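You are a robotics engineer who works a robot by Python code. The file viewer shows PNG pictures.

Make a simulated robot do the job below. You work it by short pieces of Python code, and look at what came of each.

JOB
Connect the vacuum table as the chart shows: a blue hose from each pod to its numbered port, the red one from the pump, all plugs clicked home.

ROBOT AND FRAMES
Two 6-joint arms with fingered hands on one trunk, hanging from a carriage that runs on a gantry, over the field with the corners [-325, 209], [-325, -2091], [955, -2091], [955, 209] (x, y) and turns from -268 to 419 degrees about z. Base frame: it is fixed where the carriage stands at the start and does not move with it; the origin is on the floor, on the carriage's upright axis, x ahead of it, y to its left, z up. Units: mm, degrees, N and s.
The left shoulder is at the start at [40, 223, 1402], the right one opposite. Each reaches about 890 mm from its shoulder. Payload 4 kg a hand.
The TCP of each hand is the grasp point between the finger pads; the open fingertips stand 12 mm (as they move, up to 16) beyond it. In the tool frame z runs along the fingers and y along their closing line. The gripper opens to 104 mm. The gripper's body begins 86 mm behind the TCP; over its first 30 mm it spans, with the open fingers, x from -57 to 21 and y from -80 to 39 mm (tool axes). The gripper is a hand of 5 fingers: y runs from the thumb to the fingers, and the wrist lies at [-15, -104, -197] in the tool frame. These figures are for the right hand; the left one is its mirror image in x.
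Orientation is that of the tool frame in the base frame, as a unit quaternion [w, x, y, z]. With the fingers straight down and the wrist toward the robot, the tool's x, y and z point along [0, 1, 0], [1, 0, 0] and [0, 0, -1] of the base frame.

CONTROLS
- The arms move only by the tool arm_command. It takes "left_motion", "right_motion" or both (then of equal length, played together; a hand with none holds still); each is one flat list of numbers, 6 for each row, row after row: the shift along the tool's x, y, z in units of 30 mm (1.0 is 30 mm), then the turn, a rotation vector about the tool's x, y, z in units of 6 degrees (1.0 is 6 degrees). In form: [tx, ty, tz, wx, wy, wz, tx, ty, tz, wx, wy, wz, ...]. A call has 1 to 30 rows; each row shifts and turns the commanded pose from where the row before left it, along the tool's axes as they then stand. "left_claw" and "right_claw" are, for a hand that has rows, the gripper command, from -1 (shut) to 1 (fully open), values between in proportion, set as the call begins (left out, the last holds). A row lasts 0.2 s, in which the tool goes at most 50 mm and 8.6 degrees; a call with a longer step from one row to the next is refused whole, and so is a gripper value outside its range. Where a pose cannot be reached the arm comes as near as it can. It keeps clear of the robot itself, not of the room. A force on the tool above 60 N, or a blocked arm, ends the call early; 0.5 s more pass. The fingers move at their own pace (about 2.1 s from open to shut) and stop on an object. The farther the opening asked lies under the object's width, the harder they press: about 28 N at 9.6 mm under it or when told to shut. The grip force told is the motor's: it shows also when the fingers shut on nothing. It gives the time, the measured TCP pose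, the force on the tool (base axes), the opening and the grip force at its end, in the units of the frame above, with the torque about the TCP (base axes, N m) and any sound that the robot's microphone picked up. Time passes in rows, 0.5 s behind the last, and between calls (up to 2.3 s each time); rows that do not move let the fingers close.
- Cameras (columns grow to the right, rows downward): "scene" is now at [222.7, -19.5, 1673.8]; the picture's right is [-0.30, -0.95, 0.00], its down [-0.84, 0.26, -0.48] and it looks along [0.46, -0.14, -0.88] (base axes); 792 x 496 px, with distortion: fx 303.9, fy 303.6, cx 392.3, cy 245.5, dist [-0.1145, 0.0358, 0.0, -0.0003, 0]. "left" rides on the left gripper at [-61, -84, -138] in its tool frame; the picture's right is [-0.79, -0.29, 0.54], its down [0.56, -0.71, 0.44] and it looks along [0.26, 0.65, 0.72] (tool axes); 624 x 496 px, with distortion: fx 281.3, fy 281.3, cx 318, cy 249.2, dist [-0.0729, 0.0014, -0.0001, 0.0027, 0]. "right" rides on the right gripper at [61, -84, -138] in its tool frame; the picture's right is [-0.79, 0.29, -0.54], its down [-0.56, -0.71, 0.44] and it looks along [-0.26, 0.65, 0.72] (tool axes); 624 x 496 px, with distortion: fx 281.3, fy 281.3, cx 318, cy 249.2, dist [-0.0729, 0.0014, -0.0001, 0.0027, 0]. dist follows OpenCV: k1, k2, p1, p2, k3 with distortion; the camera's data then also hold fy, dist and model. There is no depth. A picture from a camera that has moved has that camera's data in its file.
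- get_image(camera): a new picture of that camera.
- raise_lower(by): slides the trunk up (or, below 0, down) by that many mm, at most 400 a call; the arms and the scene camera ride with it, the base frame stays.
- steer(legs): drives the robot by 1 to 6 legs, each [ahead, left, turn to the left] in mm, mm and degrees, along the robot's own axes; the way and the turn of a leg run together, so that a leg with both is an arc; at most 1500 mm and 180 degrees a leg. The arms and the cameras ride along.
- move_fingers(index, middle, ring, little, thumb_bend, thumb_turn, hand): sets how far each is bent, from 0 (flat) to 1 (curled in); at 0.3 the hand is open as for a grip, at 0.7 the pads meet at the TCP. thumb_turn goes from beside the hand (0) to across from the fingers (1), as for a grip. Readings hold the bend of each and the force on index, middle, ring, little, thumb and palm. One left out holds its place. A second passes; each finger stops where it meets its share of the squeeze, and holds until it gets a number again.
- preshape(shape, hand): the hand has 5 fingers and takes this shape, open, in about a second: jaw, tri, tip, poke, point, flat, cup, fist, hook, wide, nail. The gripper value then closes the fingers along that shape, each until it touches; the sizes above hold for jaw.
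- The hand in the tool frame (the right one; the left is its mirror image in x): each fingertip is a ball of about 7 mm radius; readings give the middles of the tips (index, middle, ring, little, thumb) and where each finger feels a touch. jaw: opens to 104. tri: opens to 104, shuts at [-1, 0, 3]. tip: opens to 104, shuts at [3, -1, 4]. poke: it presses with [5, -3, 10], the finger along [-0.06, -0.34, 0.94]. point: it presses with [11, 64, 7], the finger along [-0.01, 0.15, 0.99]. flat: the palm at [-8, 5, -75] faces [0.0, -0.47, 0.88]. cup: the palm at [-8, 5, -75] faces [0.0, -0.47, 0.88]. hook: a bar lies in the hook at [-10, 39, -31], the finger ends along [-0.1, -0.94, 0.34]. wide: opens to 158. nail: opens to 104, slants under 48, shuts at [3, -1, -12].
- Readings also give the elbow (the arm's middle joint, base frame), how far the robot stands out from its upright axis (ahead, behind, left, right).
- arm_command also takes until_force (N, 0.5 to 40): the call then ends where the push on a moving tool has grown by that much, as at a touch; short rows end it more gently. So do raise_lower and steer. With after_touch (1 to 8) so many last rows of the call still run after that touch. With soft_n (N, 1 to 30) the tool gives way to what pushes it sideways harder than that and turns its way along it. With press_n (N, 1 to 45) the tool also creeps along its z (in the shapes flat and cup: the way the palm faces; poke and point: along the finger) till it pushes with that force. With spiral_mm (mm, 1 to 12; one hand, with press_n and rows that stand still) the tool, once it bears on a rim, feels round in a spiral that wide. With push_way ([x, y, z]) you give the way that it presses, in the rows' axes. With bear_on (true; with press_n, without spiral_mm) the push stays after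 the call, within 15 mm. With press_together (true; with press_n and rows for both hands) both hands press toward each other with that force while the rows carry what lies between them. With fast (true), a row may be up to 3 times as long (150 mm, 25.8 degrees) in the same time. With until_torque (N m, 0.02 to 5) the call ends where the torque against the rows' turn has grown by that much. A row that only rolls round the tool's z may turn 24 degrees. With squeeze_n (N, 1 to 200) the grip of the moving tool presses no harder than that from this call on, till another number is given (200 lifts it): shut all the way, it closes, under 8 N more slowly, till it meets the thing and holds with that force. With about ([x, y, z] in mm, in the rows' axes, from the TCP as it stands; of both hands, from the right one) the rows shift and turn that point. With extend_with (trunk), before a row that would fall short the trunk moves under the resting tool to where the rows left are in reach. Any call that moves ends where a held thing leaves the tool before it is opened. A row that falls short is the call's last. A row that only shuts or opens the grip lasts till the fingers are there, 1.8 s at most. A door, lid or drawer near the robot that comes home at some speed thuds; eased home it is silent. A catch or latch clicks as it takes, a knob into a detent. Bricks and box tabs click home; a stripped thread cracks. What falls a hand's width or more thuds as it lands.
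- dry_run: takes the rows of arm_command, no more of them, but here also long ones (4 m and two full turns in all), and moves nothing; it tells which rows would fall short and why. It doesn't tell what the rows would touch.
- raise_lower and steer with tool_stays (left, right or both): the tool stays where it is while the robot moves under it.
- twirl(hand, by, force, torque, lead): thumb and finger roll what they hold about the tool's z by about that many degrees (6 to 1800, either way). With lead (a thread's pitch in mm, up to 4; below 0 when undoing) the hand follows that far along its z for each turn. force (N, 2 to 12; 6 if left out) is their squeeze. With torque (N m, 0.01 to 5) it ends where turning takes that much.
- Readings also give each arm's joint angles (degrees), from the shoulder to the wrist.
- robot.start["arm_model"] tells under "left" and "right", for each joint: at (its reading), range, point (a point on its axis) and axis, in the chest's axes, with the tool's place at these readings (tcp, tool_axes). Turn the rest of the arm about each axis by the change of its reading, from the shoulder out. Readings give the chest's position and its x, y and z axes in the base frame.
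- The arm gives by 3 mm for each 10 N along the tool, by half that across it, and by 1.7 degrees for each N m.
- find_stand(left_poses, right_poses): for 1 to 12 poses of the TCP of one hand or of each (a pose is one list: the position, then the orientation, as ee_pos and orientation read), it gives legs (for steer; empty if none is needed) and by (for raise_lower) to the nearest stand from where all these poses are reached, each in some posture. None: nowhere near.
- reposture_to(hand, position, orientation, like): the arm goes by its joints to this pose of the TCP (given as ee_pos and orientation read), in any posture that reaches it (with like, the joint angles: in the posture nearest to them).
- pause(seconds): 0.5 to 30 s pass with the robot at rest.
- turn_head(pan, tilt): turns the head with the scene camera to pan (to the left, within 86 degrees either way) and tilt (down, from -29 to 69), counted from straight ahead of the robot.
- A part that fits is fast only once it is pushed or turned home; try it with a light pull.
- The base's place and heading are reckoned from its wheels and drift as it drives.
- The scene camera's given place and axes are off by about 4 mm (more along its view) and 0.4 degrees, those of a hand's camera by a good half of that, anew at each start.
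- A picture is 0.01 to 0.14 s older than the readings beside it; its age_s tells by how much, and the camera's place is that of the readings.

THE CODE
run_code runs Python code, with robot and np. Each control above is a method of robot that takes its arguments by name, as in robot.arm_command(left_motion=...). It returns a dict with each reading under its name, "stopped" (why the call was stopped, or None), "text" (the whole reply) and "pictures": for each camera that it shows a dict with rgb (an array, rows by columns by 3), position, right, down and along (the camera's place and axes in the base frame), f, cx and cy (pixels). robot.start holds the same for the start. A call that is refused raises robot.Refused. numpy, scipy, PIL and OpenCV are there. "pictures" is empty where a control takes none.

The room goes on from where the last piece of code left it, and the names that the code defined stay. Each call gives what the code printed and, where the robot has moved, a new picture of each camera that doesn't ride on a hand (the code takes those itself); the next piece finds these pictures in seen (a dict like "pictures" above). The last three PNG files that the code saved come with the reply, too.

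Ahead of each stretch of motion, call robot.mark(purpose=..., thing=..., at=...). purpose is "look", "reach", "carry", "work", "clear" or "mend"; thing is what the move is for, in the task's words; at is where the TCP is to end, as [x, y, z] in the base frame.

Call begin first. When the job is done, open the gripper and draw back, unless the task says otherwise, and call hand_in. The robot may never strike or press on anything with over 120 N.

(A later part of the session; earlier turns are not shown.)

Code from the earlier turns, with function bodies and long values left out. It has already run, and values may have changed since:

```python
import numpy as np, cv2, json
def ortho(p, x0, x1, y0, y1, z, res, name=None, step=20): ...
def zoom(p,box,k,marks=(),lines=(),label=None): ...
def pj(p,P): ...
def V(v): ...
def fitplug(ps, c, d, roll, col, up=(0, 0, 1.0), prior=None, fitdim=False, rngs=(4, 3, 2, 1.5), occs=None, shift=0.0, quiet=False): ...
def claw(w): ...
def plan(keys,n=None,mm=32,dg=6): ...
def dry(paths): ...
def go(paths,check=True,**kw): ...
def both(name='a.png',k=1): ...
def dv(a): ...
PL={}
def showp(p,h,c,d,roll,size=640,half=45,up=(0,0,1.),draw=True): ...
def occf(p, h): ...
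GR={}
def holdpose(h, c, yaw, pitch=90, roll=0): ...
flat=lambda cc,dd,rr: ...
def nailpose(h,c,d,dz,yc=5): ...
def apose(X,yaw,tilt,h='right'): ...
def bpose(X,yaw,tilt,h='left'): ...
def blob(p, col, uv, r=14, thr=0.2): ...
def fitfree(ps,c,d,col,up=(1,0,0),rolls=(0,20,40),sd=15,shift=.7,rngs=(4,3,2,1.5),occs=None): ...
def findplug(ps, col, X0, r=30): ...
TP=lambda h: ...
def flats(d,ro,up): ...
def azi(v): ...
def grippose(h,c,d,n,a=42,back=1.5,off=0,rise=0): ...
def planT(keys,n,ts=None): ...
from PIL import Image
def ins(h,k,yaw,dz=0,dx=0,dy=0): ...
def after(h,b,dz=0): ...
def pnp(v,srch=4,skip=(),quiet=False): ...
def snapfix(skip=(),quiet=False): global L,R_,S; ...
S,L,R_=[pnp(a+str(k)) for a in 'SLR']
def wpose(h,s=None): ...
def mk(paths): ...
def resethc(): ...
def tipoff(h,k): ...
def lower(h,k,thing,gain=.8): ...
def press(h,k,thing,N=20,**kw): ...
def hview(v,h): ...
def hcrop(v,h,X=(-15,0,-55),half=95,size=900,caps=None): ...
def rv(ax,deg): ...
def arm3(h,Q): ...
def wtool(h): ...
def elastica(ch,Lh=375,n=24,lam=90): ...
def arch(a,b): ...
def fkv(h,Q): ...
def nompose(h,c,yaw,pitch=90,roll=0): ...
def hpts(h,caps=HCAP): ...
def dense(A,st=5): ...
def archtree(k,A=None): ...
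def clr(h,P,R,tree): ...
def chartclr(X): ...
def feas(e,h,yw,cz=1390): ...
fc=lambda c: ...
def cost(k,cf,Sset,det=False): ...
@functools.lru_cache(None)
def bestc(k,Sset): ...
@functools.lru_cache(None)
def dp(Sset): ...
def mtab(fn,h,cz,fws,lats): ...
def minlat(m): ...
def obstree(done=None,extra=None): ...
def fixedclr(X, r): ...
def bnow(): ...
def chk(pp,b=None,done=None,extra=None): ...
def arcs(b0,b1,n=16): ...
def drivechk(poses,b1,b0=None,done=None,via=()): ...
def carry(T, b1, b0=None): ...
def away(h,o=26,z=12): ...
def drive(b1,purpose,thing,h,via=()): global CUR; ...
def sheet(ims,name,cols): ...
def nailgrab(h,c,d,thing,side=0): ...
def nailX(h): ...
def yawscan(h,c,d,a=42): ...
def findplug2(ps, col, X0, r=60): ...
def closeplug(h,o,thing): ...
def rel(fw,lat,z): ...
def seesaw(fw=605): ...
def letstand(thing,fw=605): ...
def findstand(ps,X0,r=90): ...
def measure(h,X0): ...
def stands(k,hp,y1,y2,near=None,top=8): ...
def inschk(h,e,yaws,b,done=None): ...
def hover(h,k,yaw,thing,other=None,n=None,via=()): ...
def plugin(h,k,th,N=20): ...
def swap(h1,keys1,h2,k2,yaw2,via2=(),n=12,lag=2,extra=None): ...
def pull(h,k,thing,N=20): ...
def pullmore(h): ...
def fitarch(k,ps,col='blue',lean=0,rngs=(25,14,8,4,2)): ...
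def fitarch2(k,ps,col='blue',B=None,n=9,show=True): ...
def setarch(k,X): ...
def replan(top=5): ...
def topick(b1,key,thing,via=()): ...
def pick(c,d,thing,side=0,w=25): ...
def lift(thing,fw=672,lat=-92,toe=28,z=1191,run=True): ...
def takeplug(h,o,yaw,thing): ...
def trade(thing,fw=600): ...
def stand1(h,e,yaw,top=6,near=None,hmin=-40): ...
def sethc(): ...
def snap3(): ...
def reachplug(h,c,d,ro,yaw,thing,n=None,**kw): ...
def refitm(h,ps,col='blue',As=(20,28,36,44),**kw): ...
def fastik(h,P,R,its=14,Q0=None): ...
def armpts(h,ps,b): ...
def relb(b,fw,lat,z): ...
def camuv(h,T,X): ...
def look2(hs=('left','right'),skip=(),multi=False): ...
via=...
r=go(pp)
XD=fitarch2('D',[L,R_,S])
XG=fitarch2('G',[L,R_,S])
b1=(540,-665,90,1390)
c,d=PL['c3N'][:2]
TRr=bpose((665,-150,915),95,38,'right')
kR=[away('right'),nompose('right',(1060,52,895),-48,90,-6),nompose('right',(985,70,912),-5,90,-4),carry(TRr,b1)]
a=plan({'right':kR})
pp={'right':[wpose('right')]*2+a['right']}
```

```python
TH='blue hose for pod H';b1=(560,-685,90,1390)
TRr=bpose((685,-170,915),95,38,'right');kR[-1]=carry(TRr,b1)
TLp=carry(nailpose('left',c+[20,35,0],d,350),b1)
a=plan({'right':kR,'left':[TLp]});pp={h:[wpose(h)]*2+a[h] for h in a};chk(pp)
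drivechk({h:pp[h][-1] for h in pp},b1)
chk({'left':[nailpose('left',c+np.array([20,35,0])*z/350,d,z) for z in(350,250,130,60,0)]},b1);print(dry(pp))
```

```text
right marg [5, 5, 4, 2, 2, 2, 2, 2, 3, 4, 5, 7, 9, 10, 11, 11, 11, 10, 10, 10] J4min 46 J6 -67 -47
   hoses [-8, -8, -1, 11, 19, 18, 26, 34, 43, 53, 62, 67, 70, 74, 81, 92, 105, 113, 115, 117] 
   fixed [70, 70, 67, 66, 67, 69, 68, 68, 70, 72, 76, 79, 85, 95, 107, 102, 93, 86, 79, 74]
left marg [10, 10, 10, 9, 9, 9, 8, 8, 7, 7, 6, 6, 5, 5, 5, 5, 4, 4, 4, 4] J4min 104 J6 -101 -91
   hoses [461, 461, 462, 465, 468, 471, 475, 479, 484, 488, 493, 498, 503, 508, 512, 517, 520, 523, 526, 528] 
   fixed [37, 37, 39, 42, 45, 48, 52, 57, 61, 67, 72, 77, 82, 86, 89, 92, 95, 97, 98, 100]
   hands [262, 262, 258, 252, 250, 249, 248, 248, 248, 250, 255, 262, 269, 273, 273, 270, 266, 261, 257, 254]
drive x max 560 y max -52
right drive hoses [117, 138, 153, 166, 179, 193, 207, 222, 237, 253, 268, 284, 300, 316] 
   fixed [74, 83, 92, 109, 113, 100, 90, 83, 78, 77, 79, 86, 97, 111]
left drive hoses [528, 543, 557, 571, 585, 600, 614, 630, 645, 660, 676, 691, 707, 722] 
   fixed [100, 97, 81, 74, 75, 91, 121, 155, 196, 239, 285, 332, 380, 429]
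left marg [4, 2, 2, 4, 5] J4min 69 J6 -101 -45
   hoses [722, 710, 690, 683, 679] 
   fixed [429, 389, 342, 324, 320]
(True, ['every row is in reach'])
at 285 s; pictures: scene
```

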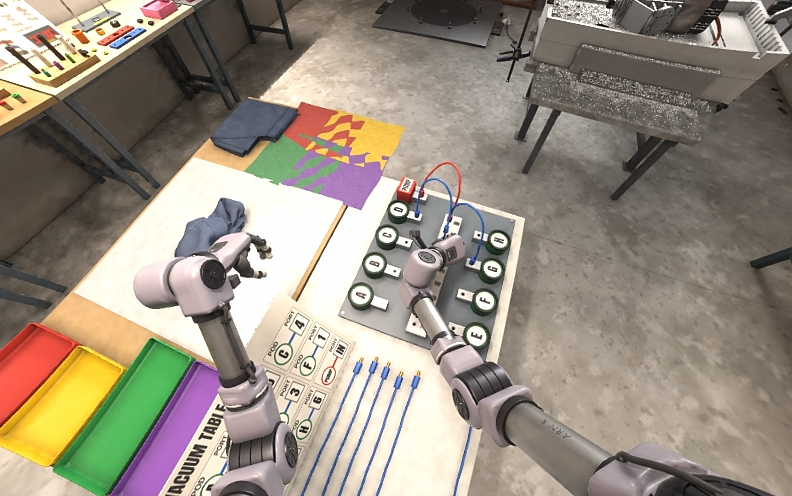

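```python
robot.mark(purpose='clear',thing='blue plug in port 7',at=pp['right'][-1][0].round(0).tolist())
r=go(pp,right_claw=claw(25),check=False)
c,d,ro=topick(b1,'c3N',TH)
Image.fromarray(ortho(L,260,420,-200,-90,800,5)).save('b.png')
```

```text
right err [-1.6 -1.5  2. ] 0.4 deg
left err [ 1.4 -1.8 -0.3] 0.3 deg
>> left joints allow a turn about the tool's z of: [70.0, -10.0]
>> right joints allow a turn about the tool's z of: [30.0, -110.0]
right P [919.9 158.9 921.2] F [0.1, -0.2, -0.2] w 26.5 g 0.1 tips [7.4, 19.3, 4.3] [-0.5, -20.4, 2.8] ff [0.1, 0.0, 0.1, 0.0, 0.1, 0.1] q [5.9, -1.3, 0.0, 99.3, 34.4, -67.8, 5.7]
left P [ 769.8  469.5 1145.2] F [0.7, -0.4, -0.7] w 26.8 g 0.1 tips [-7.4, 19.7, 3.1] [0.3, -20.6, 2.7] ff [0.1, 0.0, 0.0, 0.0, 0.0, 0.0] q [34.6, -12.7, 0.0, 104.2, -15.9, -101.2, 0.2]
[ 567.9 -677.6   90.9 1389.7]
S99 n [ 0.    0.01  0.22 -0.03  0.01 -0.02] {'1': 0.0, '2': 0.1, '3': 0.1, '4': 0.1, '5': 0.0, '6': 0.1, 'A': 0.0, 'B': 0.1, 'C': 0.1, 'E': 0.0, 'F': 0.0, 'H': 0.1}
L99 no holes
R99 n [-0.13 -0.45 -0.04  0.07 -0.01 -0.07] {'A': 0.0, 'B': 0.0}
c [ 330.12 -138.2   807.1 ] d [-1.  0. -0.] roll 0 n [44, 33] sd [1.3 0.9 0.7 0.3 0.5 1.7] rms 0.49 [-0.2  0.8  0.9 -0.4]
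c [ 329.84 -139.12  807.24] d [-1. -0.  0.] roll -1 n [46] sd [0.3 0.1 0.7 0.4 0.6 2.9] rms 0.48 
[ 330.23 -137.54  807.1 ] [-1.  0.  0.]
at 297 s; pictures: scene, a.png, b.png
```

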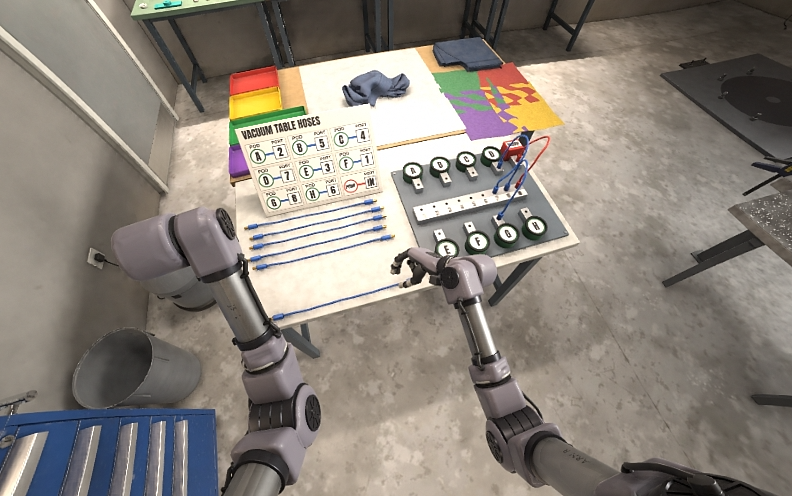

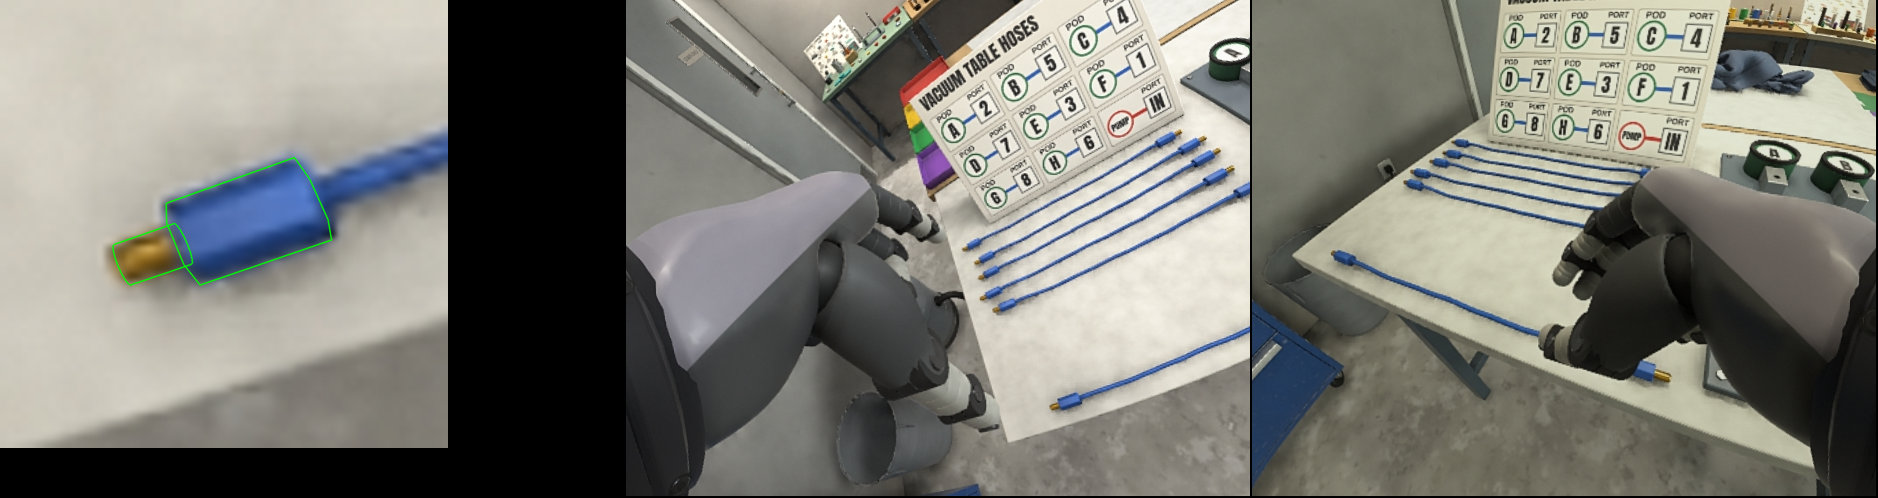

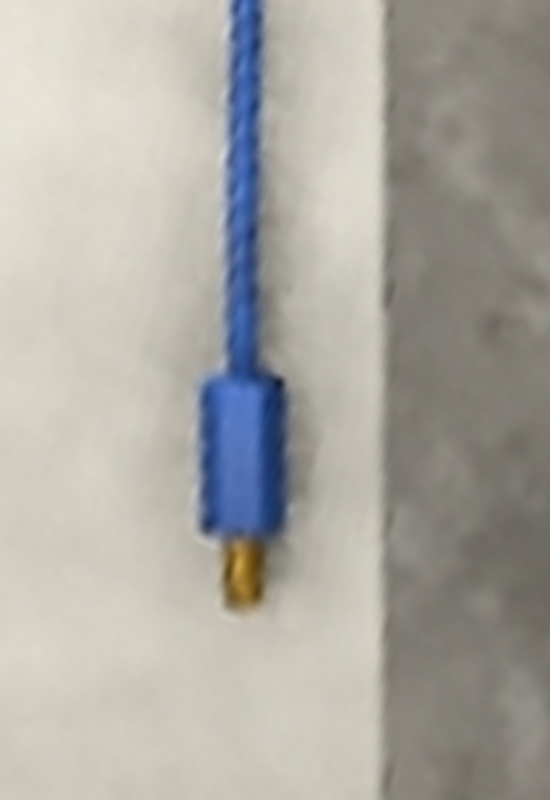

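```python
def pick(c,d,thing,side=0,w=25):
    T=nailpose('left',c,d,22);T=(T[0]+dv(azi(d)-90)*side*.3,T[1])
    pp=plan({'left':[T]})
    if len(pp['left'])<7: pp=plan({'left':[T]},n=7)
    chk(pp);robot.mark(purpose='reach',thing=thing,at=nailpose('left',c,d,0)[0].round(0).tolist())
    if not go(pp,left_claw=claw(w)): return False
    snap3();c2,d2,ro=fitplug([L],c,d,0,'blue',prior=flat,rngs=(4,3,2,1.5),occs=[occf(L,'left')]);im=showp(L,'left',c2,d2,ro,size=560)
    if np.linalg.norm(c2-c)>5 or abs(azi(d2*-1)-azi(-d))>5: print('fit jumped');sheet([im],'a.png',1);return False
    ok=nailgrab('left',c2,d2,thing,side);snap3()
    sheet([im,zoom(L,(215,205,415,405),3),showp(R_,'left',c2,d2,ro,size=560,half=55,draw=False)],'a.png',3);return ok
pick(c,d,TH)
```

```text
left marg [3, 3, 2, 1, 1, 2, 3, 3, 4, 5, 5] J4min 76 J6 -99 -49
   hoses [719, 721, 718, 710, 703, 696, 692, 689, 685, 683, 682] 
   fixed [422, 413, 401, 388, 373, 358, 344, 333, 328, 325, 324]
left err [-1.4  1.2 -1.8] 0.2 deg
>> left joints allow a turn about the tool's z of: [100.0, -30.0]
left P [ 324.3 -137.1  815.7] F [0.1, -0.4, 0.0] w 24.7 g 0.0 tips [-7.5, 19.1, -11.7] [-1.3, -20.2, -14.5] ff [0.0, 0.0, 0.0, 0.1, 0.1, 0.0] q [10.5, -5.5, 0.0, 75.7, -9.8, -49.6, 7.5]
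c [ 330.36 -137.39  807.29] d [-1. -0. -0.] roll -4 n [48] sd [0.2 0.4 0.7 0.5 0.6 0.9] rms 0.48 
left err [ 1.1 -0.5  1.4] 0.2 deg
>> left joints allow a turn about the tool's z of: [90.0, -30.0]
left P [ 327.4 -137.   800.9] F [0.0, 0.3, 0.8] w 24.4 g 0.0 tips [-7.5, 19.1, -11.7] [-1.3, -20.2, -14.5] ff [0.1, 0.0, 0.0, 0.1, 0.0, 0.0] q [10.8, -5.6, 0.0, 72.2, -10.5, -46.5, 8.3]
left P [ 328.4 -136.6  796.2] F [0.2, -0.2, 0.8] w 24.4 g 0.0 tips [-7.5, 19.1, -11.7] [-1.3, -20.2, -14.5] ff [0.0, 0.1, 0.0, 0.0, 0.0, 0.0] q [11.0, -5.6, 0.0, 71.2, -10.5, -45.7, 8.5]
None
left P [ 328.1 -136.3  795.7] F [0.7, -0.4, 3.9] w 12.8 g 7.5 tips [-7.6, 11.2, -12.0] [-0.6, -15.3, -13.9] ff [5.6, 0.0, 0.1, 0.0, 6.4, 0.0] q [11.0, -5.5, 0.0, 71.1, -10.5, -45.5, 8.6]
[[-6.1, 5.5, -9.8], None, None, None, [-1.4, -9.9, -10.8]] 303.7
at 304 s; pictures: scene, a.png
```

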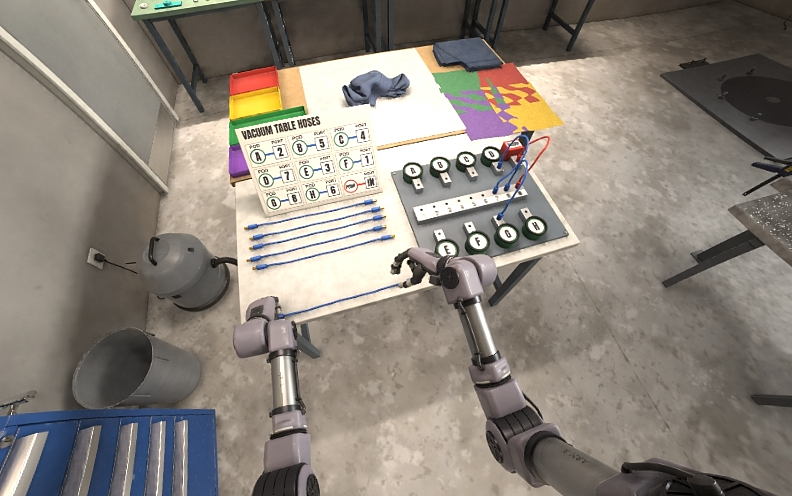

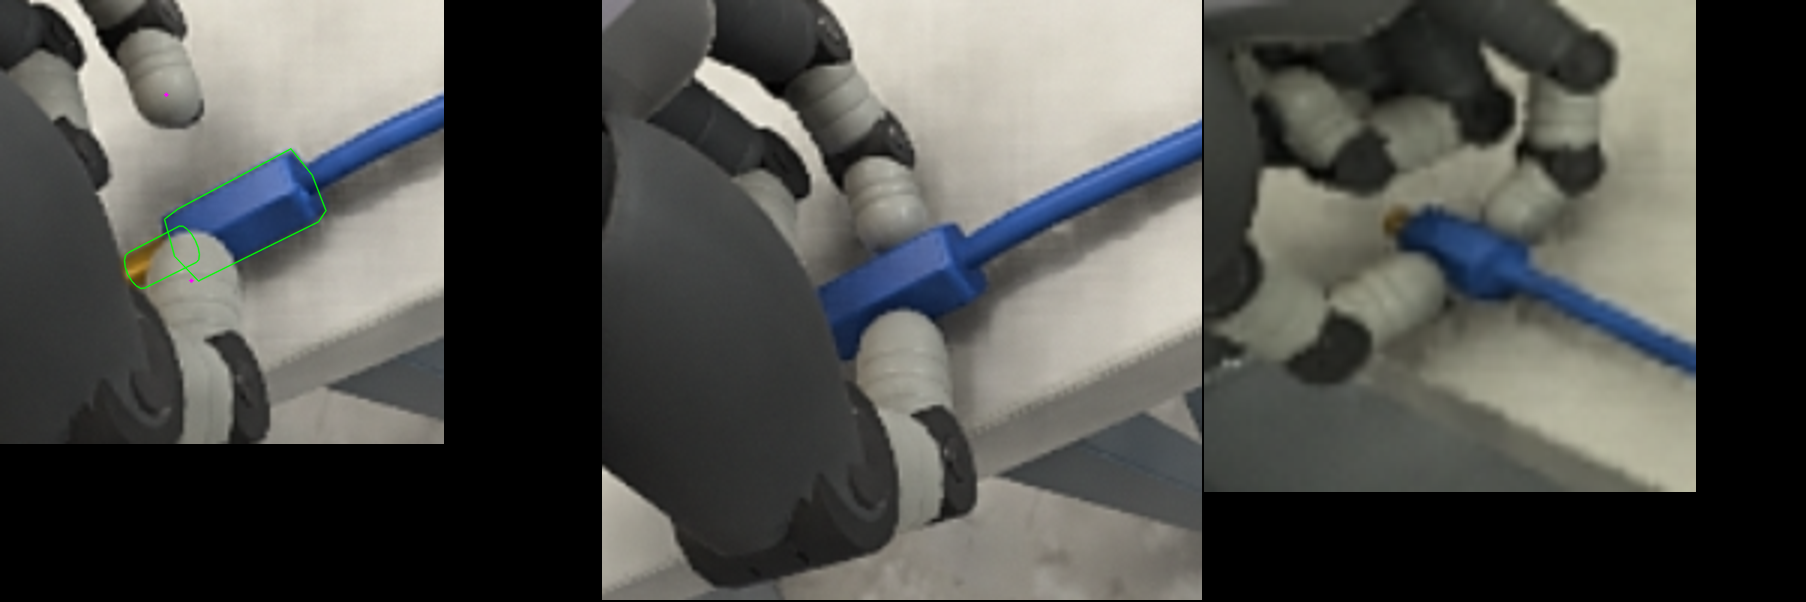

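```python
o=lift(TH,fw=678)
```

```text
left marg [5, 5, 5, 4, 4, 3, 2, 2, 2, 2, 3, 3, 3, 4, 4, 4, 4, 4, 5, 5, 5, 5, 5, 5, 4, 4] J4min 72 J6 -92 -47
   hoses [679, 680, 681, 681, 679, 677, 675, 675, 675, 675, 674, 674, 674, 674, 673, 669, 664, 660, 656, 652, 649, 646, 644, 642, 641, 639] 
   fixed [321, 322, 322, 321, 318, 314, 312, 311, 311, 312, 313, 314, 316, 317, 320, 322, 325, 328, 331, 334, 338, 342, 345, 348, 351, 353]
right marg [9, 9, 9, 9, 9, 9, 9, 9, 9, 9, 9, 9, 9, 9, 9, 9, 9, 9, 9, 8, 8, 8, 8, 9, 9, 9] J4min 63 J6 -67 -61
   hoses [314, 314, 314, 314, 314, 314, 314, 314, 314, 314, 314, 314, 314, 314, 314, 314, 312, 307, 301, 294, 288, 284, 281, 279, 278, 278] 
   fixed [110, 110, 110, 110, 110, 110, 110, 110, 110, 110, 110, 110, 110, 110, 110, 110, 110, 110, 110, 111, 113, 115, 115, 114, 113, 112]
   hands [257, 258, 259, 258, 257, 256, 256, 259, 264, 265, 264, 262, 259, 255, 250, 246, 243, 241, 240, 240, 235, 230, 224, 220, 217, 215]
left err [-0.8 -3.1 -0.3] 0.2 deg
right err [-0.4 -1.   1.2] 0.5 deg
>> left joints allow a turn about the tool's z of: [70.0, -10.0]
>> right joints allow a turn about the tool's z of: [100.0, -30.0]
left P [ 460.7   -1.3 1178.1] F [0.2, 0.1, -0.5] w 8.9 g 11.2 tips [-7.4, 10.4, -12.0] [0.0, -14.6, -12.7] ff [9.6, 0.1, 0.0, 0.0, 10.2, 0.0] q [52.0, -18.4, 0.0, 75.9, -5.2, -92.2, -20.4]
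right P [627.2 -84.  877.4] F [0.9, -0.1, 1.1] w 34.9 g 0.1 tips [8.6, 24.5, 3.7] [0.1, -26.0, 3.2] ff [0.1, 0.1, 0.0, 0.0, 0.1, 0.0] q [25.7, -4.3, 0.0, 63.8, 42.2, -61.0, -10.8]
[[-4.3, 5.6, -8.3], None, None, None, [-2.0, -9.6, -8.0]]
[572.67 -89.42 826.  ] 0.8353939305943742
  roll0 0 -> -24 [572.6 -90.2 829.2] [ 0.06 -0.05 -1.  ] 69.5
  roll0 20 -> 36 [572.6 -90.2 829.3] [ 0.06 -0.05 -1.  ] 70.6
  roll0 40 -> 36 [572.6 -90.2 829.3] [ 0.06 -0.05 -1.  ] 70.7
tip [574.19 -91.71 801.57] lean 4.50233078456341
flats [-36, -96, -156, 144, 84, 24]
[(90, -2, 60, 817), (96, 0, 57, 817), (102, 3, 53, 817), (108, 6, 46, 817), (114, 9, 36, 817)]
at 310 s; pictures: scene, b.png, a.png
```

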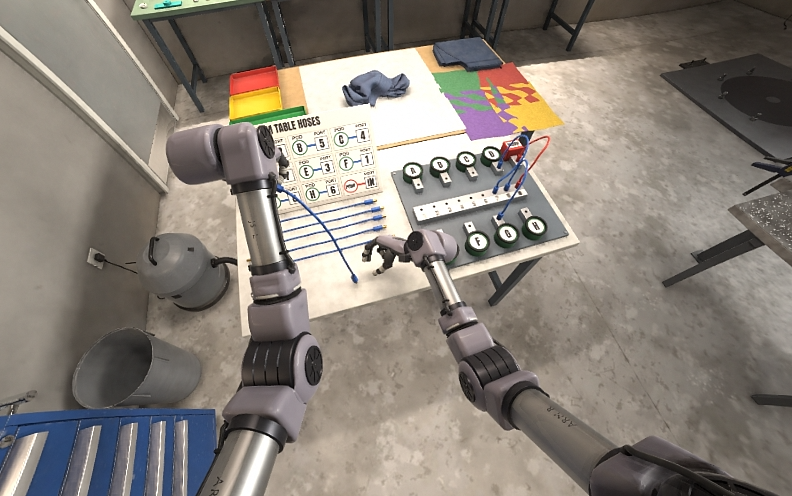

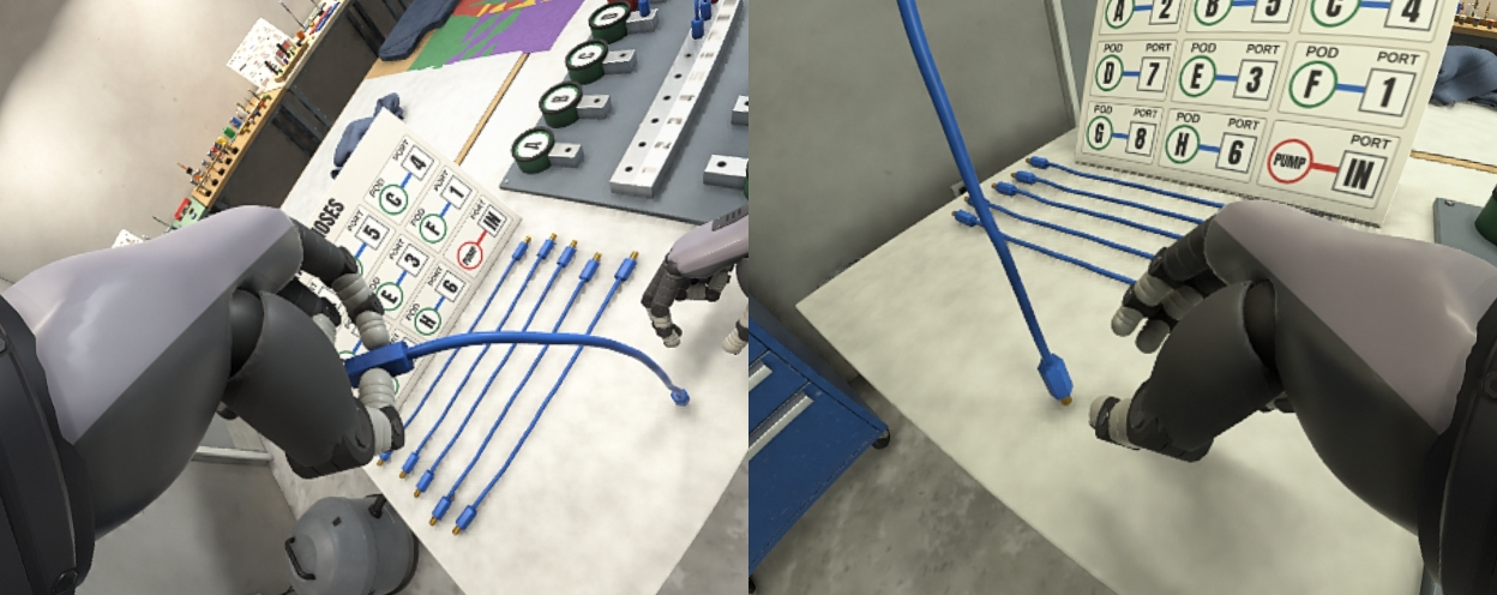

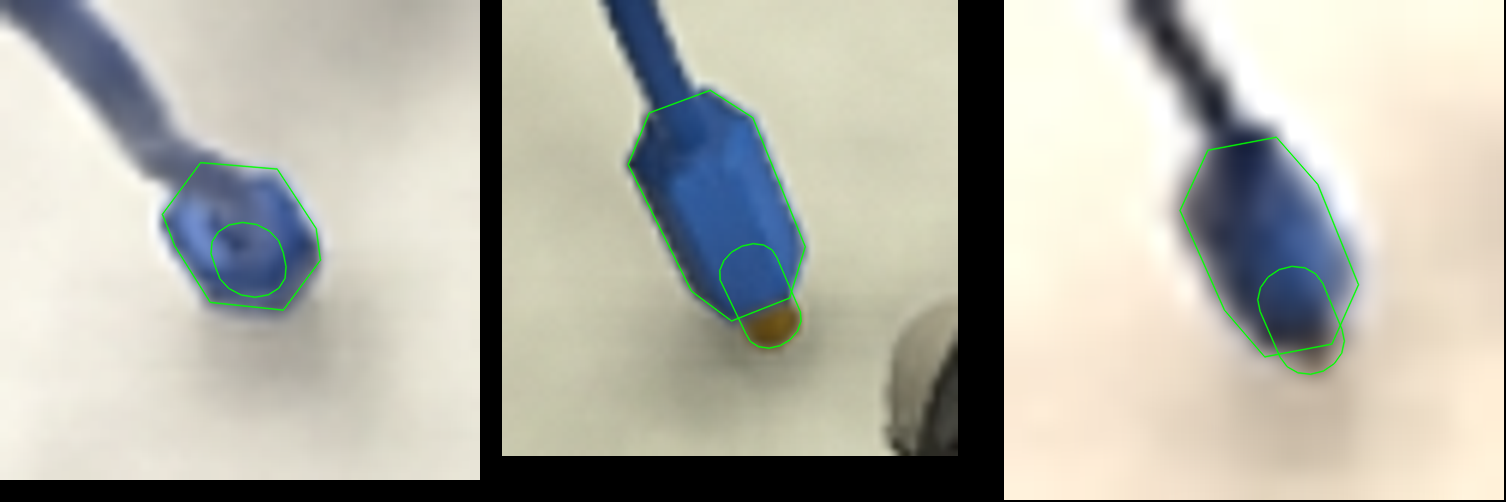

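```python
takeplug('right',o,100,TH)
```

```text
right marg [9, 8, 6, 5, 4, 3, 2] J4min 55 J6 -59 -50
   hoses [282, 290, 301, 314, 324, 333, 339] 
   fixed [111, 112, 115, 122, 130, 134, 138]
right err [-2.5  0.  -0.5] 0.4 deg
>> right joints allow a turn about the tool's z of: [10.0, -30.0]
right P [570.8 -88.6 835.4] F [-0.1, -0.3, 0.4] w 31.9 g 0.0 tips [8.7, 22.0, 4.4] [0.5, -24.3, 2.8] ff [0.1, 0.1, 0.1, 0.0, 0.0, 0.0] q [26.8, -11.9, 0.0, 54.2, 30.0, -50.8, -6.2]
c [573.32 -91.05 828.73] d [ 0.05 -0.06 -1.  ] roll 35 n [21] sd [0.7 0.7 1.5 1.6 1.3 1.6] rms 0.31 
in tool [-3.7 -1.9  3.8] [-0.63 -0.    0.77] [[8.7, 22.0, 4.4], [-10.1, 22.9, 3.7], [-26.0, -7.4, -55.0], [-41.7, -9.9, -60.7], [0.5, -24.3, 2.8]]
right err [1.6 0.8 0.8] 0.0 deg
>> right joints allow a turn about the tool's z of: [10.0, -30.0]
right P [575.6 -89.1 835.9] F [-0.3, -0.7, -0.8] w 8.0 g 21.2 tips [6.1, 10.4, 4.4] [-0.3, -11.9, 2.5] ff [8.4, 10.0, 0.0, 0.0, 17.9, 0.0] q [26.4, -11.8, 0.0, 55.2, 29.9, -51.4, -6.0]
[[6.1, 10.4, 4.4], [-10.1, 10.5, 3.9], [-26.0, -6.3, -57.8], [-41.4, -9.4, -63.8], [-0.3, -11.9, 2.5]] [[3.8, 7.0, 2.0], [-8.8, 6.2, 4.3], None, None, [-3.1, -6.9, 2.5]]
right in hand [-4.3 -1.4  8.3] [-0.63 -0.    0.78] [-0.54 -0.71 -0.44]
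c [574.12 -89.2  828.44] d [-0.07 -0.19 -0.98] roll 5 n [4, 17] sd [0.4 0.5 1.3 1.5 0.7 3. ] rms 0.48 [ 0.1 -0.   0.1  0.2]
right in hand [-5.3  0.3  7.8] [-0.51 -0.12  0.85] [-0.49 -0.78 -0.4 ]
at 314 s; pictures: scene, a.png, b.png
```

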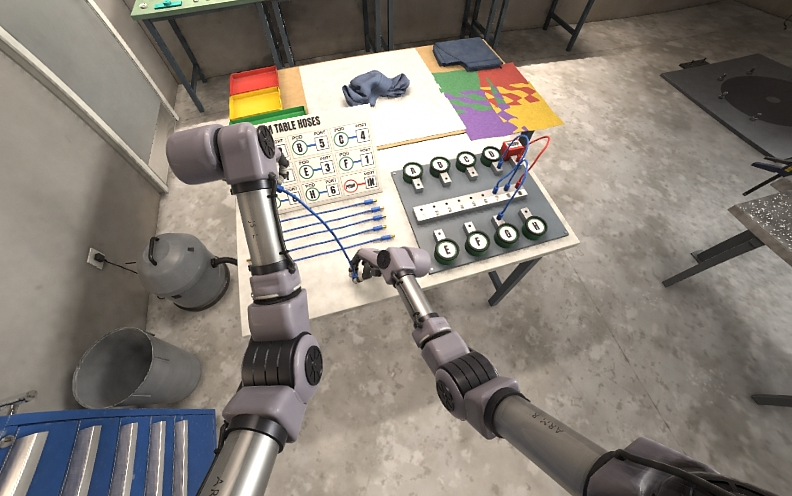

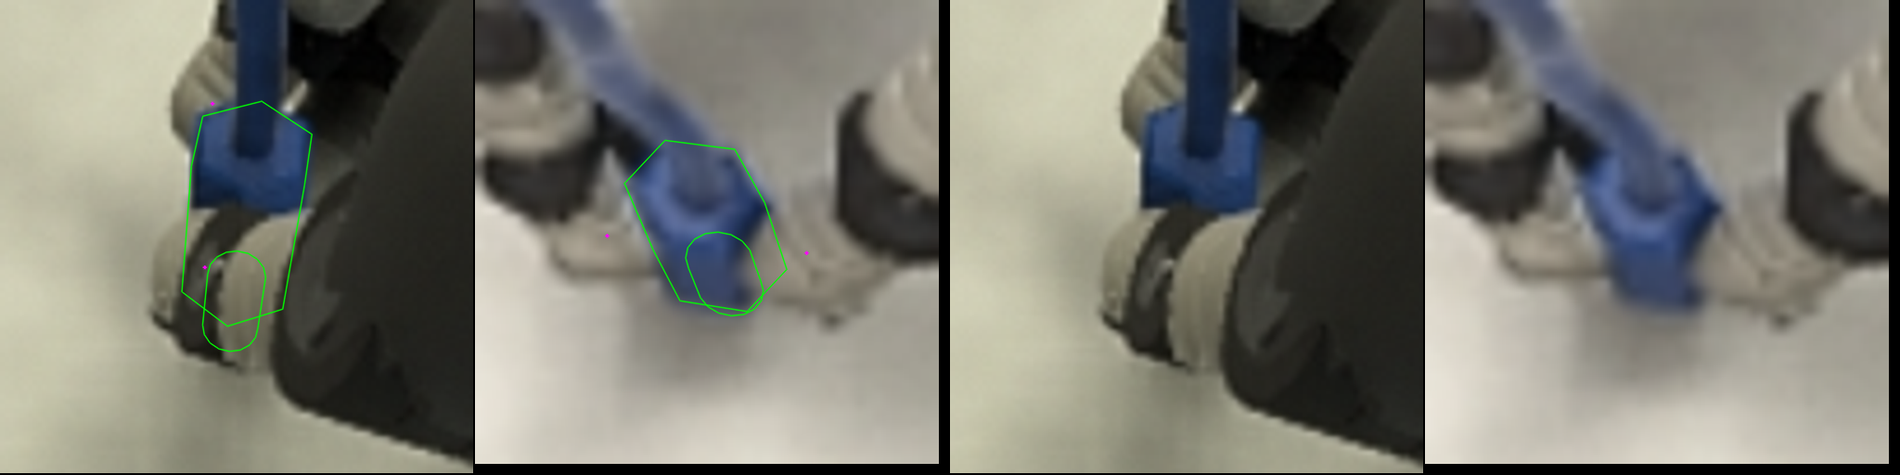

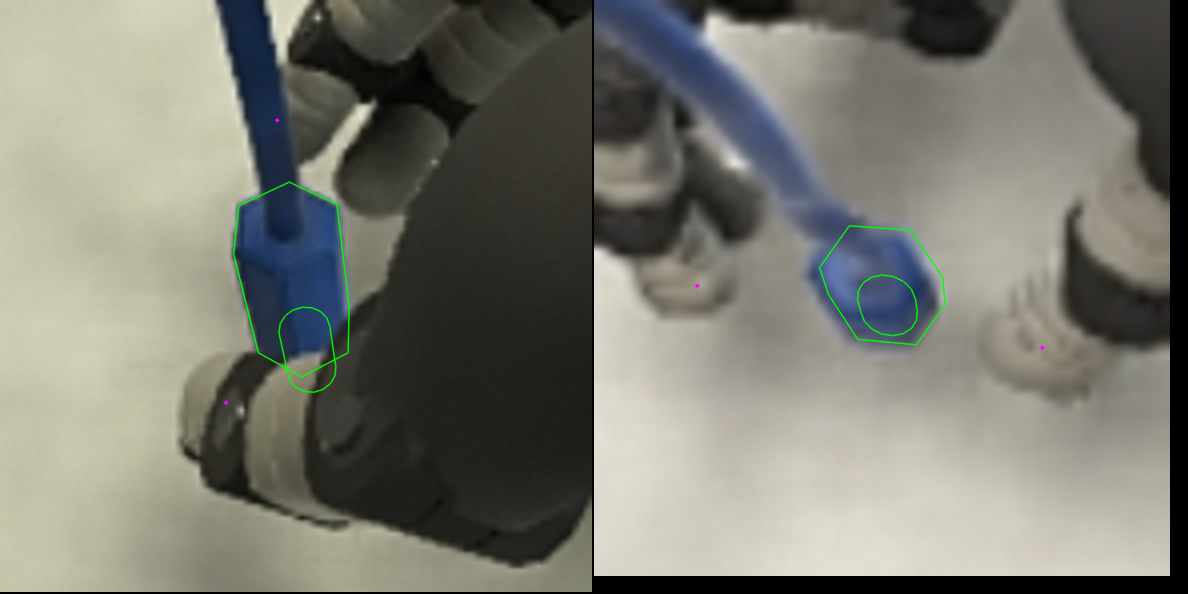

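```python
GR['right']['d']=np.array([-.56,-.11,.82]);GR['right']['d']/=np.linalg.norm(GR['right']['d'])
o=trade(TH,fw=606)
```

```text
left marg [4, 5, 5, 6, 6, 6, 6, 6, 6, 5, 5, 5, 6, 5, 5, 4, 4, 3, 3, 3, 2, 2] J4min 54 J6 -94 -46
   hoses [644, 649, 655, 661, 666, 670, 671, 671, 670, 668, 665, 661, 651, 637, 620, 605, 590, 575, 559, 545, 533, 523] 
   fixed [356, 358, 359, 360, 360, 359, 356, 351, 343, 332, 321, 310, 300, 290, 282, 276, 272, 268, 266, 264, 263, 262]
right marg [2, 2, 2, 2, 2, 2, 2, 2, 3, 4, 4, 4, 4, 3, 3, 2, 2, 2, 1, 1, 1, 1] J4min 57 J6 -89 -52
   hoses [337, 334, 332, 330, 329, 328, 328, 330, 330, 332, 329, 333, 341, 352, 364, 375, 386, 395, 404, 412, 418, 423] 
   fixed [141, 141, 142, 144, 148, 147, 148, 149, 154, 156, 161, 175, 192, 211, 230, 247, 261, 275, 286, 296, 304, 310]
   hands [166, 170, 174, 180, 188, 194, 198, 200, 206, 212, 214, 211, 214, 210, 203, 196, 191, 184, 176, 169, 163, 158]
left err [-0.1  0.2 -0.5] 0.3 deg
right err [ 1.   0.5 -0.7] 0.3 deg
>> left joints allow a turn about the tool's z of: [30.0, -10.0]
>> right joints allow a turn about the tool's z of: [0.0, -100.0]
left P [528.2 -80.9 825.3] F [0.2, -0.4, 0.9] w 9.6 g 11.1 tips [-7.4, 10.4, -12.0] [-1.4, -14.4, -12.7] ff [12.2, 0.0, 0.0, 0.0, 11.7, 0.0] q [26.4, -11.6, 0.0, 53.5, 27.3, -46.5, -9.4]
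right P [ 670.2  -28.4 1130.9] F [-1.6, -0.1, -1.2] w 6.4 g 27.9 tips [6.0, 8.8, 3.8] [-0.3, -10.7, 1.9] ff [12.8, 16.4, 0.1, 0.0, 25.7, 0.1] q [39.9, -17.7, 0.0, 89.0, -3.6, -89.0, -19.0]
left err [ 1.3 -0.1  0.6] 0.4 deg
>> left joints allow a turn about the tool's z of: [30.0, -30.0]
left P [507.1 -84.2 860.8] F [0.4, 1.5, 1.0] w 40.2 g 0.2 tips [-7.8, 26.9, -12.1] [-1.6, -29.3, -12.8] ff [0.0, 0.0, 0.0, 0.0, 0.0, 0.0] q [25.0, -7.2, 0.0, 61.8, 37.2, -56.1, -10.2]
[551.47 -62.8  826.  ] 0.8513315196206558
  roll0 0 -> 7 [551.7 -63.9 829.9] [-0.02  0.01 -1.  ] 70.8
  roll0 20 -> 7 [551.7 -64.  830. ] [-0.02  0.01 -1.  ] 70.6
  roll0 40 -> 10 [551.8 -63.8 829.7] [-0.02  0.01 -1.  ] 70.5
tip [551.1  -63.62 802.12] lean 1.4327125950057966
flats [-7, -67, -127, 173, 113, 53]
[(72, 12, 23, 819), (78, 7, 39, 819), (84, 3, 47, 819), (90, 0, 51, 819), (96, -1, 54, 819)]
at 323 s; pictures: scene, b.png, a.png
```

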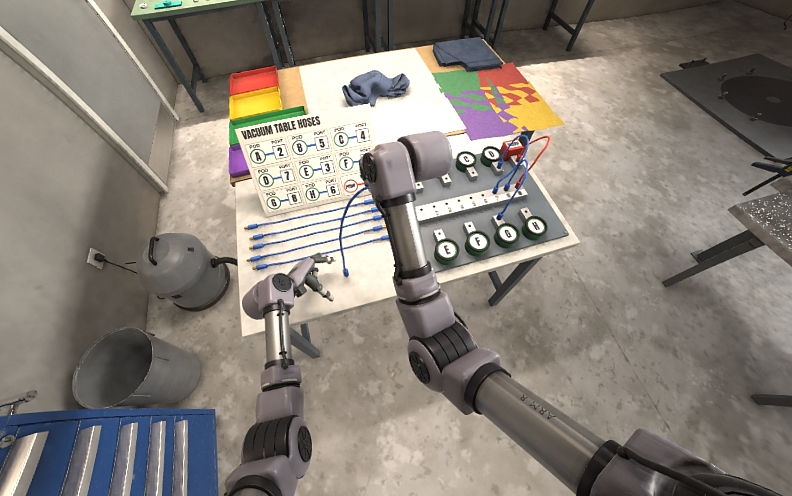

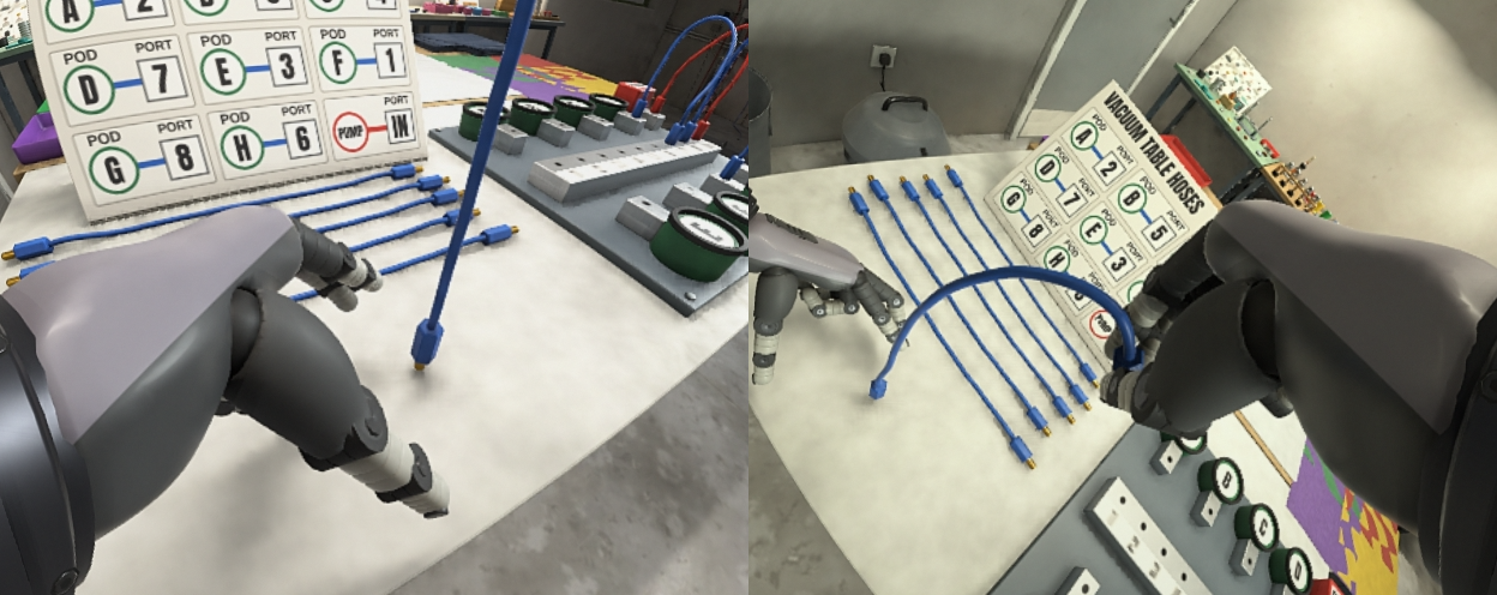

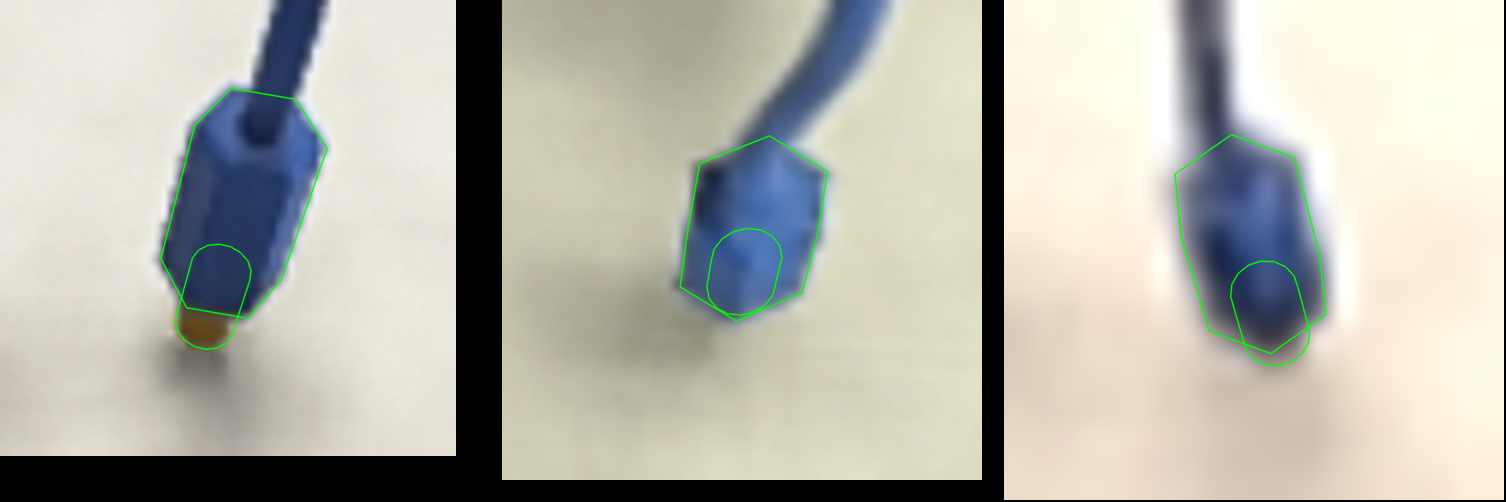

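```python
takeplug('left',o,75,TH)
replan(6)
for y1,y2 in((60,75),(70,70),(75,60),(60,60)): print(y1,y2);stands('H','right',y1,y2,top=3)
```

```text
left marg [7, 9, 10, 11, 11, 10, 9] J4min 33 J6 -55 -47
   hoses [542, 537, 530, 521, 512, 504, 498] 
   fixed [264, 253, 244, 238, 237, 239, 241]
left err [-1.9 -0.5 -0.4] 0.2 deg
>> left joints allow a turn about the tool's z of: [0.0, -70.0]
left P [549.1 -63.2 836.2] F [0.8, 0.5, -0.8] w 33.0 g 0.0 tips [-7.7, 22.5, 4.2] [-0.7, -24.4, 2.6] ff [0.0, 0.0, 0.1, 0.0, 0.0, 0.0] q [38.5, -9.0, 0.0, 35.0, 44.7, -47.6, -22.6]
c [551.34 -64.23 830.19] d [-0.02  0.01 -1.  ] roll 7 n [29] sd [0.6 0.7 1.1 1.3 1.4 1.7] rms 0.27 
in tool [ 2.9 -1.4  5.5] [ 0.64 -0.    0.77] [[-7.7, 22.5, 4.2], [10.0, 22.8, 4.7], [26.0, -6.8, -55.7], [42.8, -9.5, -62.2], [-0.7, -24.4, 2.6]]
left err [2.6 1.7 1.3] 0.1 deg
>> left joints allow a turn about the tool's z of: [0.0, -70.0]
left P [553.  -61.7 838.1] F [0.4, 0.5, -1.0] w 6.8 g 19.6 tips [-5.3, 9.8, 4.9] [1.6, -12.3, 1.6] ff [9.8, 9.8, 0.1, 0.1, 17.3, 0.0] q [38.1, -9.1, 0.0, 35.8, 44.2, -47.8, -22.1]
[[-5.3, 9.8, 4.9], [9.5, 11.1, 3.6], [27.4, -5.1, -64.5], [41.3, -9.0, -67.3], [1.6, -12.3, 1.6]] [[-3.7, 5.3, 1.3], [8.2, 7.0, 5.2], None, None, [2.4, -6.6, 0.4]]
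left in hand [ 4.1 -1.7  5.7] [0.64 0.   0.77] [-0.76  0.15  0.63]
c [552.63 -60.18 830.47] d [ 0.18  0.1  -0.98] roll 27 n [6, 13] sd [0.5 0.5 0.8 1.  1.5 3.5] rms 0.48 [-0.1 -0.1  0.   0.2]
left in hand [3.8 2.6 5.6] [0.49 0.14 0.86] [-0.79 -0.34  0.51]
7.2 ('H', 'C', 'B', 'E', 'A', 'F') {'H': np.float64(7.2), 'C': np.float64(10.9), 'B': np.float64(14.2), 'E': np.float64(13.1), 'A': np.float64(10.1), 'F': np.float64(26.7)}
H 6
    (0.1, 'right', 60, 90, True, 27, 'clr', 69, 25, 'own', 18, 17, False)
    (0.1, 'right', 45, 75, True, 12, 'clr', 75, 23, 'own', 18, 18, False)
    (0.1, 'right', 60, 75, True, 19, 'clr', 69, 23, 'own', 18, 18, False)
    (0.1, 'right', 75, 90, True, 34, 'clr', 62, 25, 'own', 18, 17, False)
    (0.1, 'right', 75, 75, True, 27, 'clr', 62, 23, 'own', 18, 18, False)
    (0.1, 'right', 90, 90, True, 42, 'clr', 55, 25, 'own', 19, 17, False)
C 4
    (0.3, 'left', -45, 30, True, 36, 'clr', 31, 21, 'own', 18, 19, False)
    (0.7, 'left', -30, 15, True, 36, 'clr', 43, 40, 'own', 17, 19, True)
B 5
    (3.2, 'left', 15, 0, True, -18, 'clr', 69, 9, 'own', 18, 16, True)
    (3.2, 'left', 0, 0, True, -25, 'clr', 63, 9, 'own', 16, 16, True)
E 3
    (1.0, 'right', 45, 45, True, 77, 'clr', 104, 18, 'own', 17, 13, False)
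    (1.1, 'right', 60, 45, True, 84, 'clr', 96, 18, 'own', 18, 13, False)
A 2
    (2.6, 'left', 45, -45, False, -10, 'clr', 77, 18, 'own', 12, 13, False)
    (2.6, 'left', 60, -45, False, -3, 'clr', 79, 18, 'own', 11, 13, False)
F 1
    (0.1, 'right', 45, 75, True, 8, 'clr', 34, 23, 'own', 19, 22, False)
    (0.2, 'right', 45, 60, True, 1, 'clr', 34, 20, 'own', 19, 21, False)
60 75
(795, -550, 60) 4.0 1.4 353
(810, -550, 60) 4.1 1.4 366
(840, -550, 65) 2.8 0.1 378
70 70
(855, -550, 65) 5.6 3.1 392
(825, -535, 60) 5.4 2.6 387
(840, -550, 65) 5.3 2.5 378
75 60
(810, -520, 60) 7.5 4.7 382
(825, -520, 60) 8.1 5.4 394
(855, -535, 65) 7.5 5.1 398
60 60
(765, -520, 55) 6.7 4.1 360
(765, -505, 55) 6.4 3.8 370
(750, -505, 55) 6.2 3.6 359
at 327 s; pictures: scene, a.png, b.png
```

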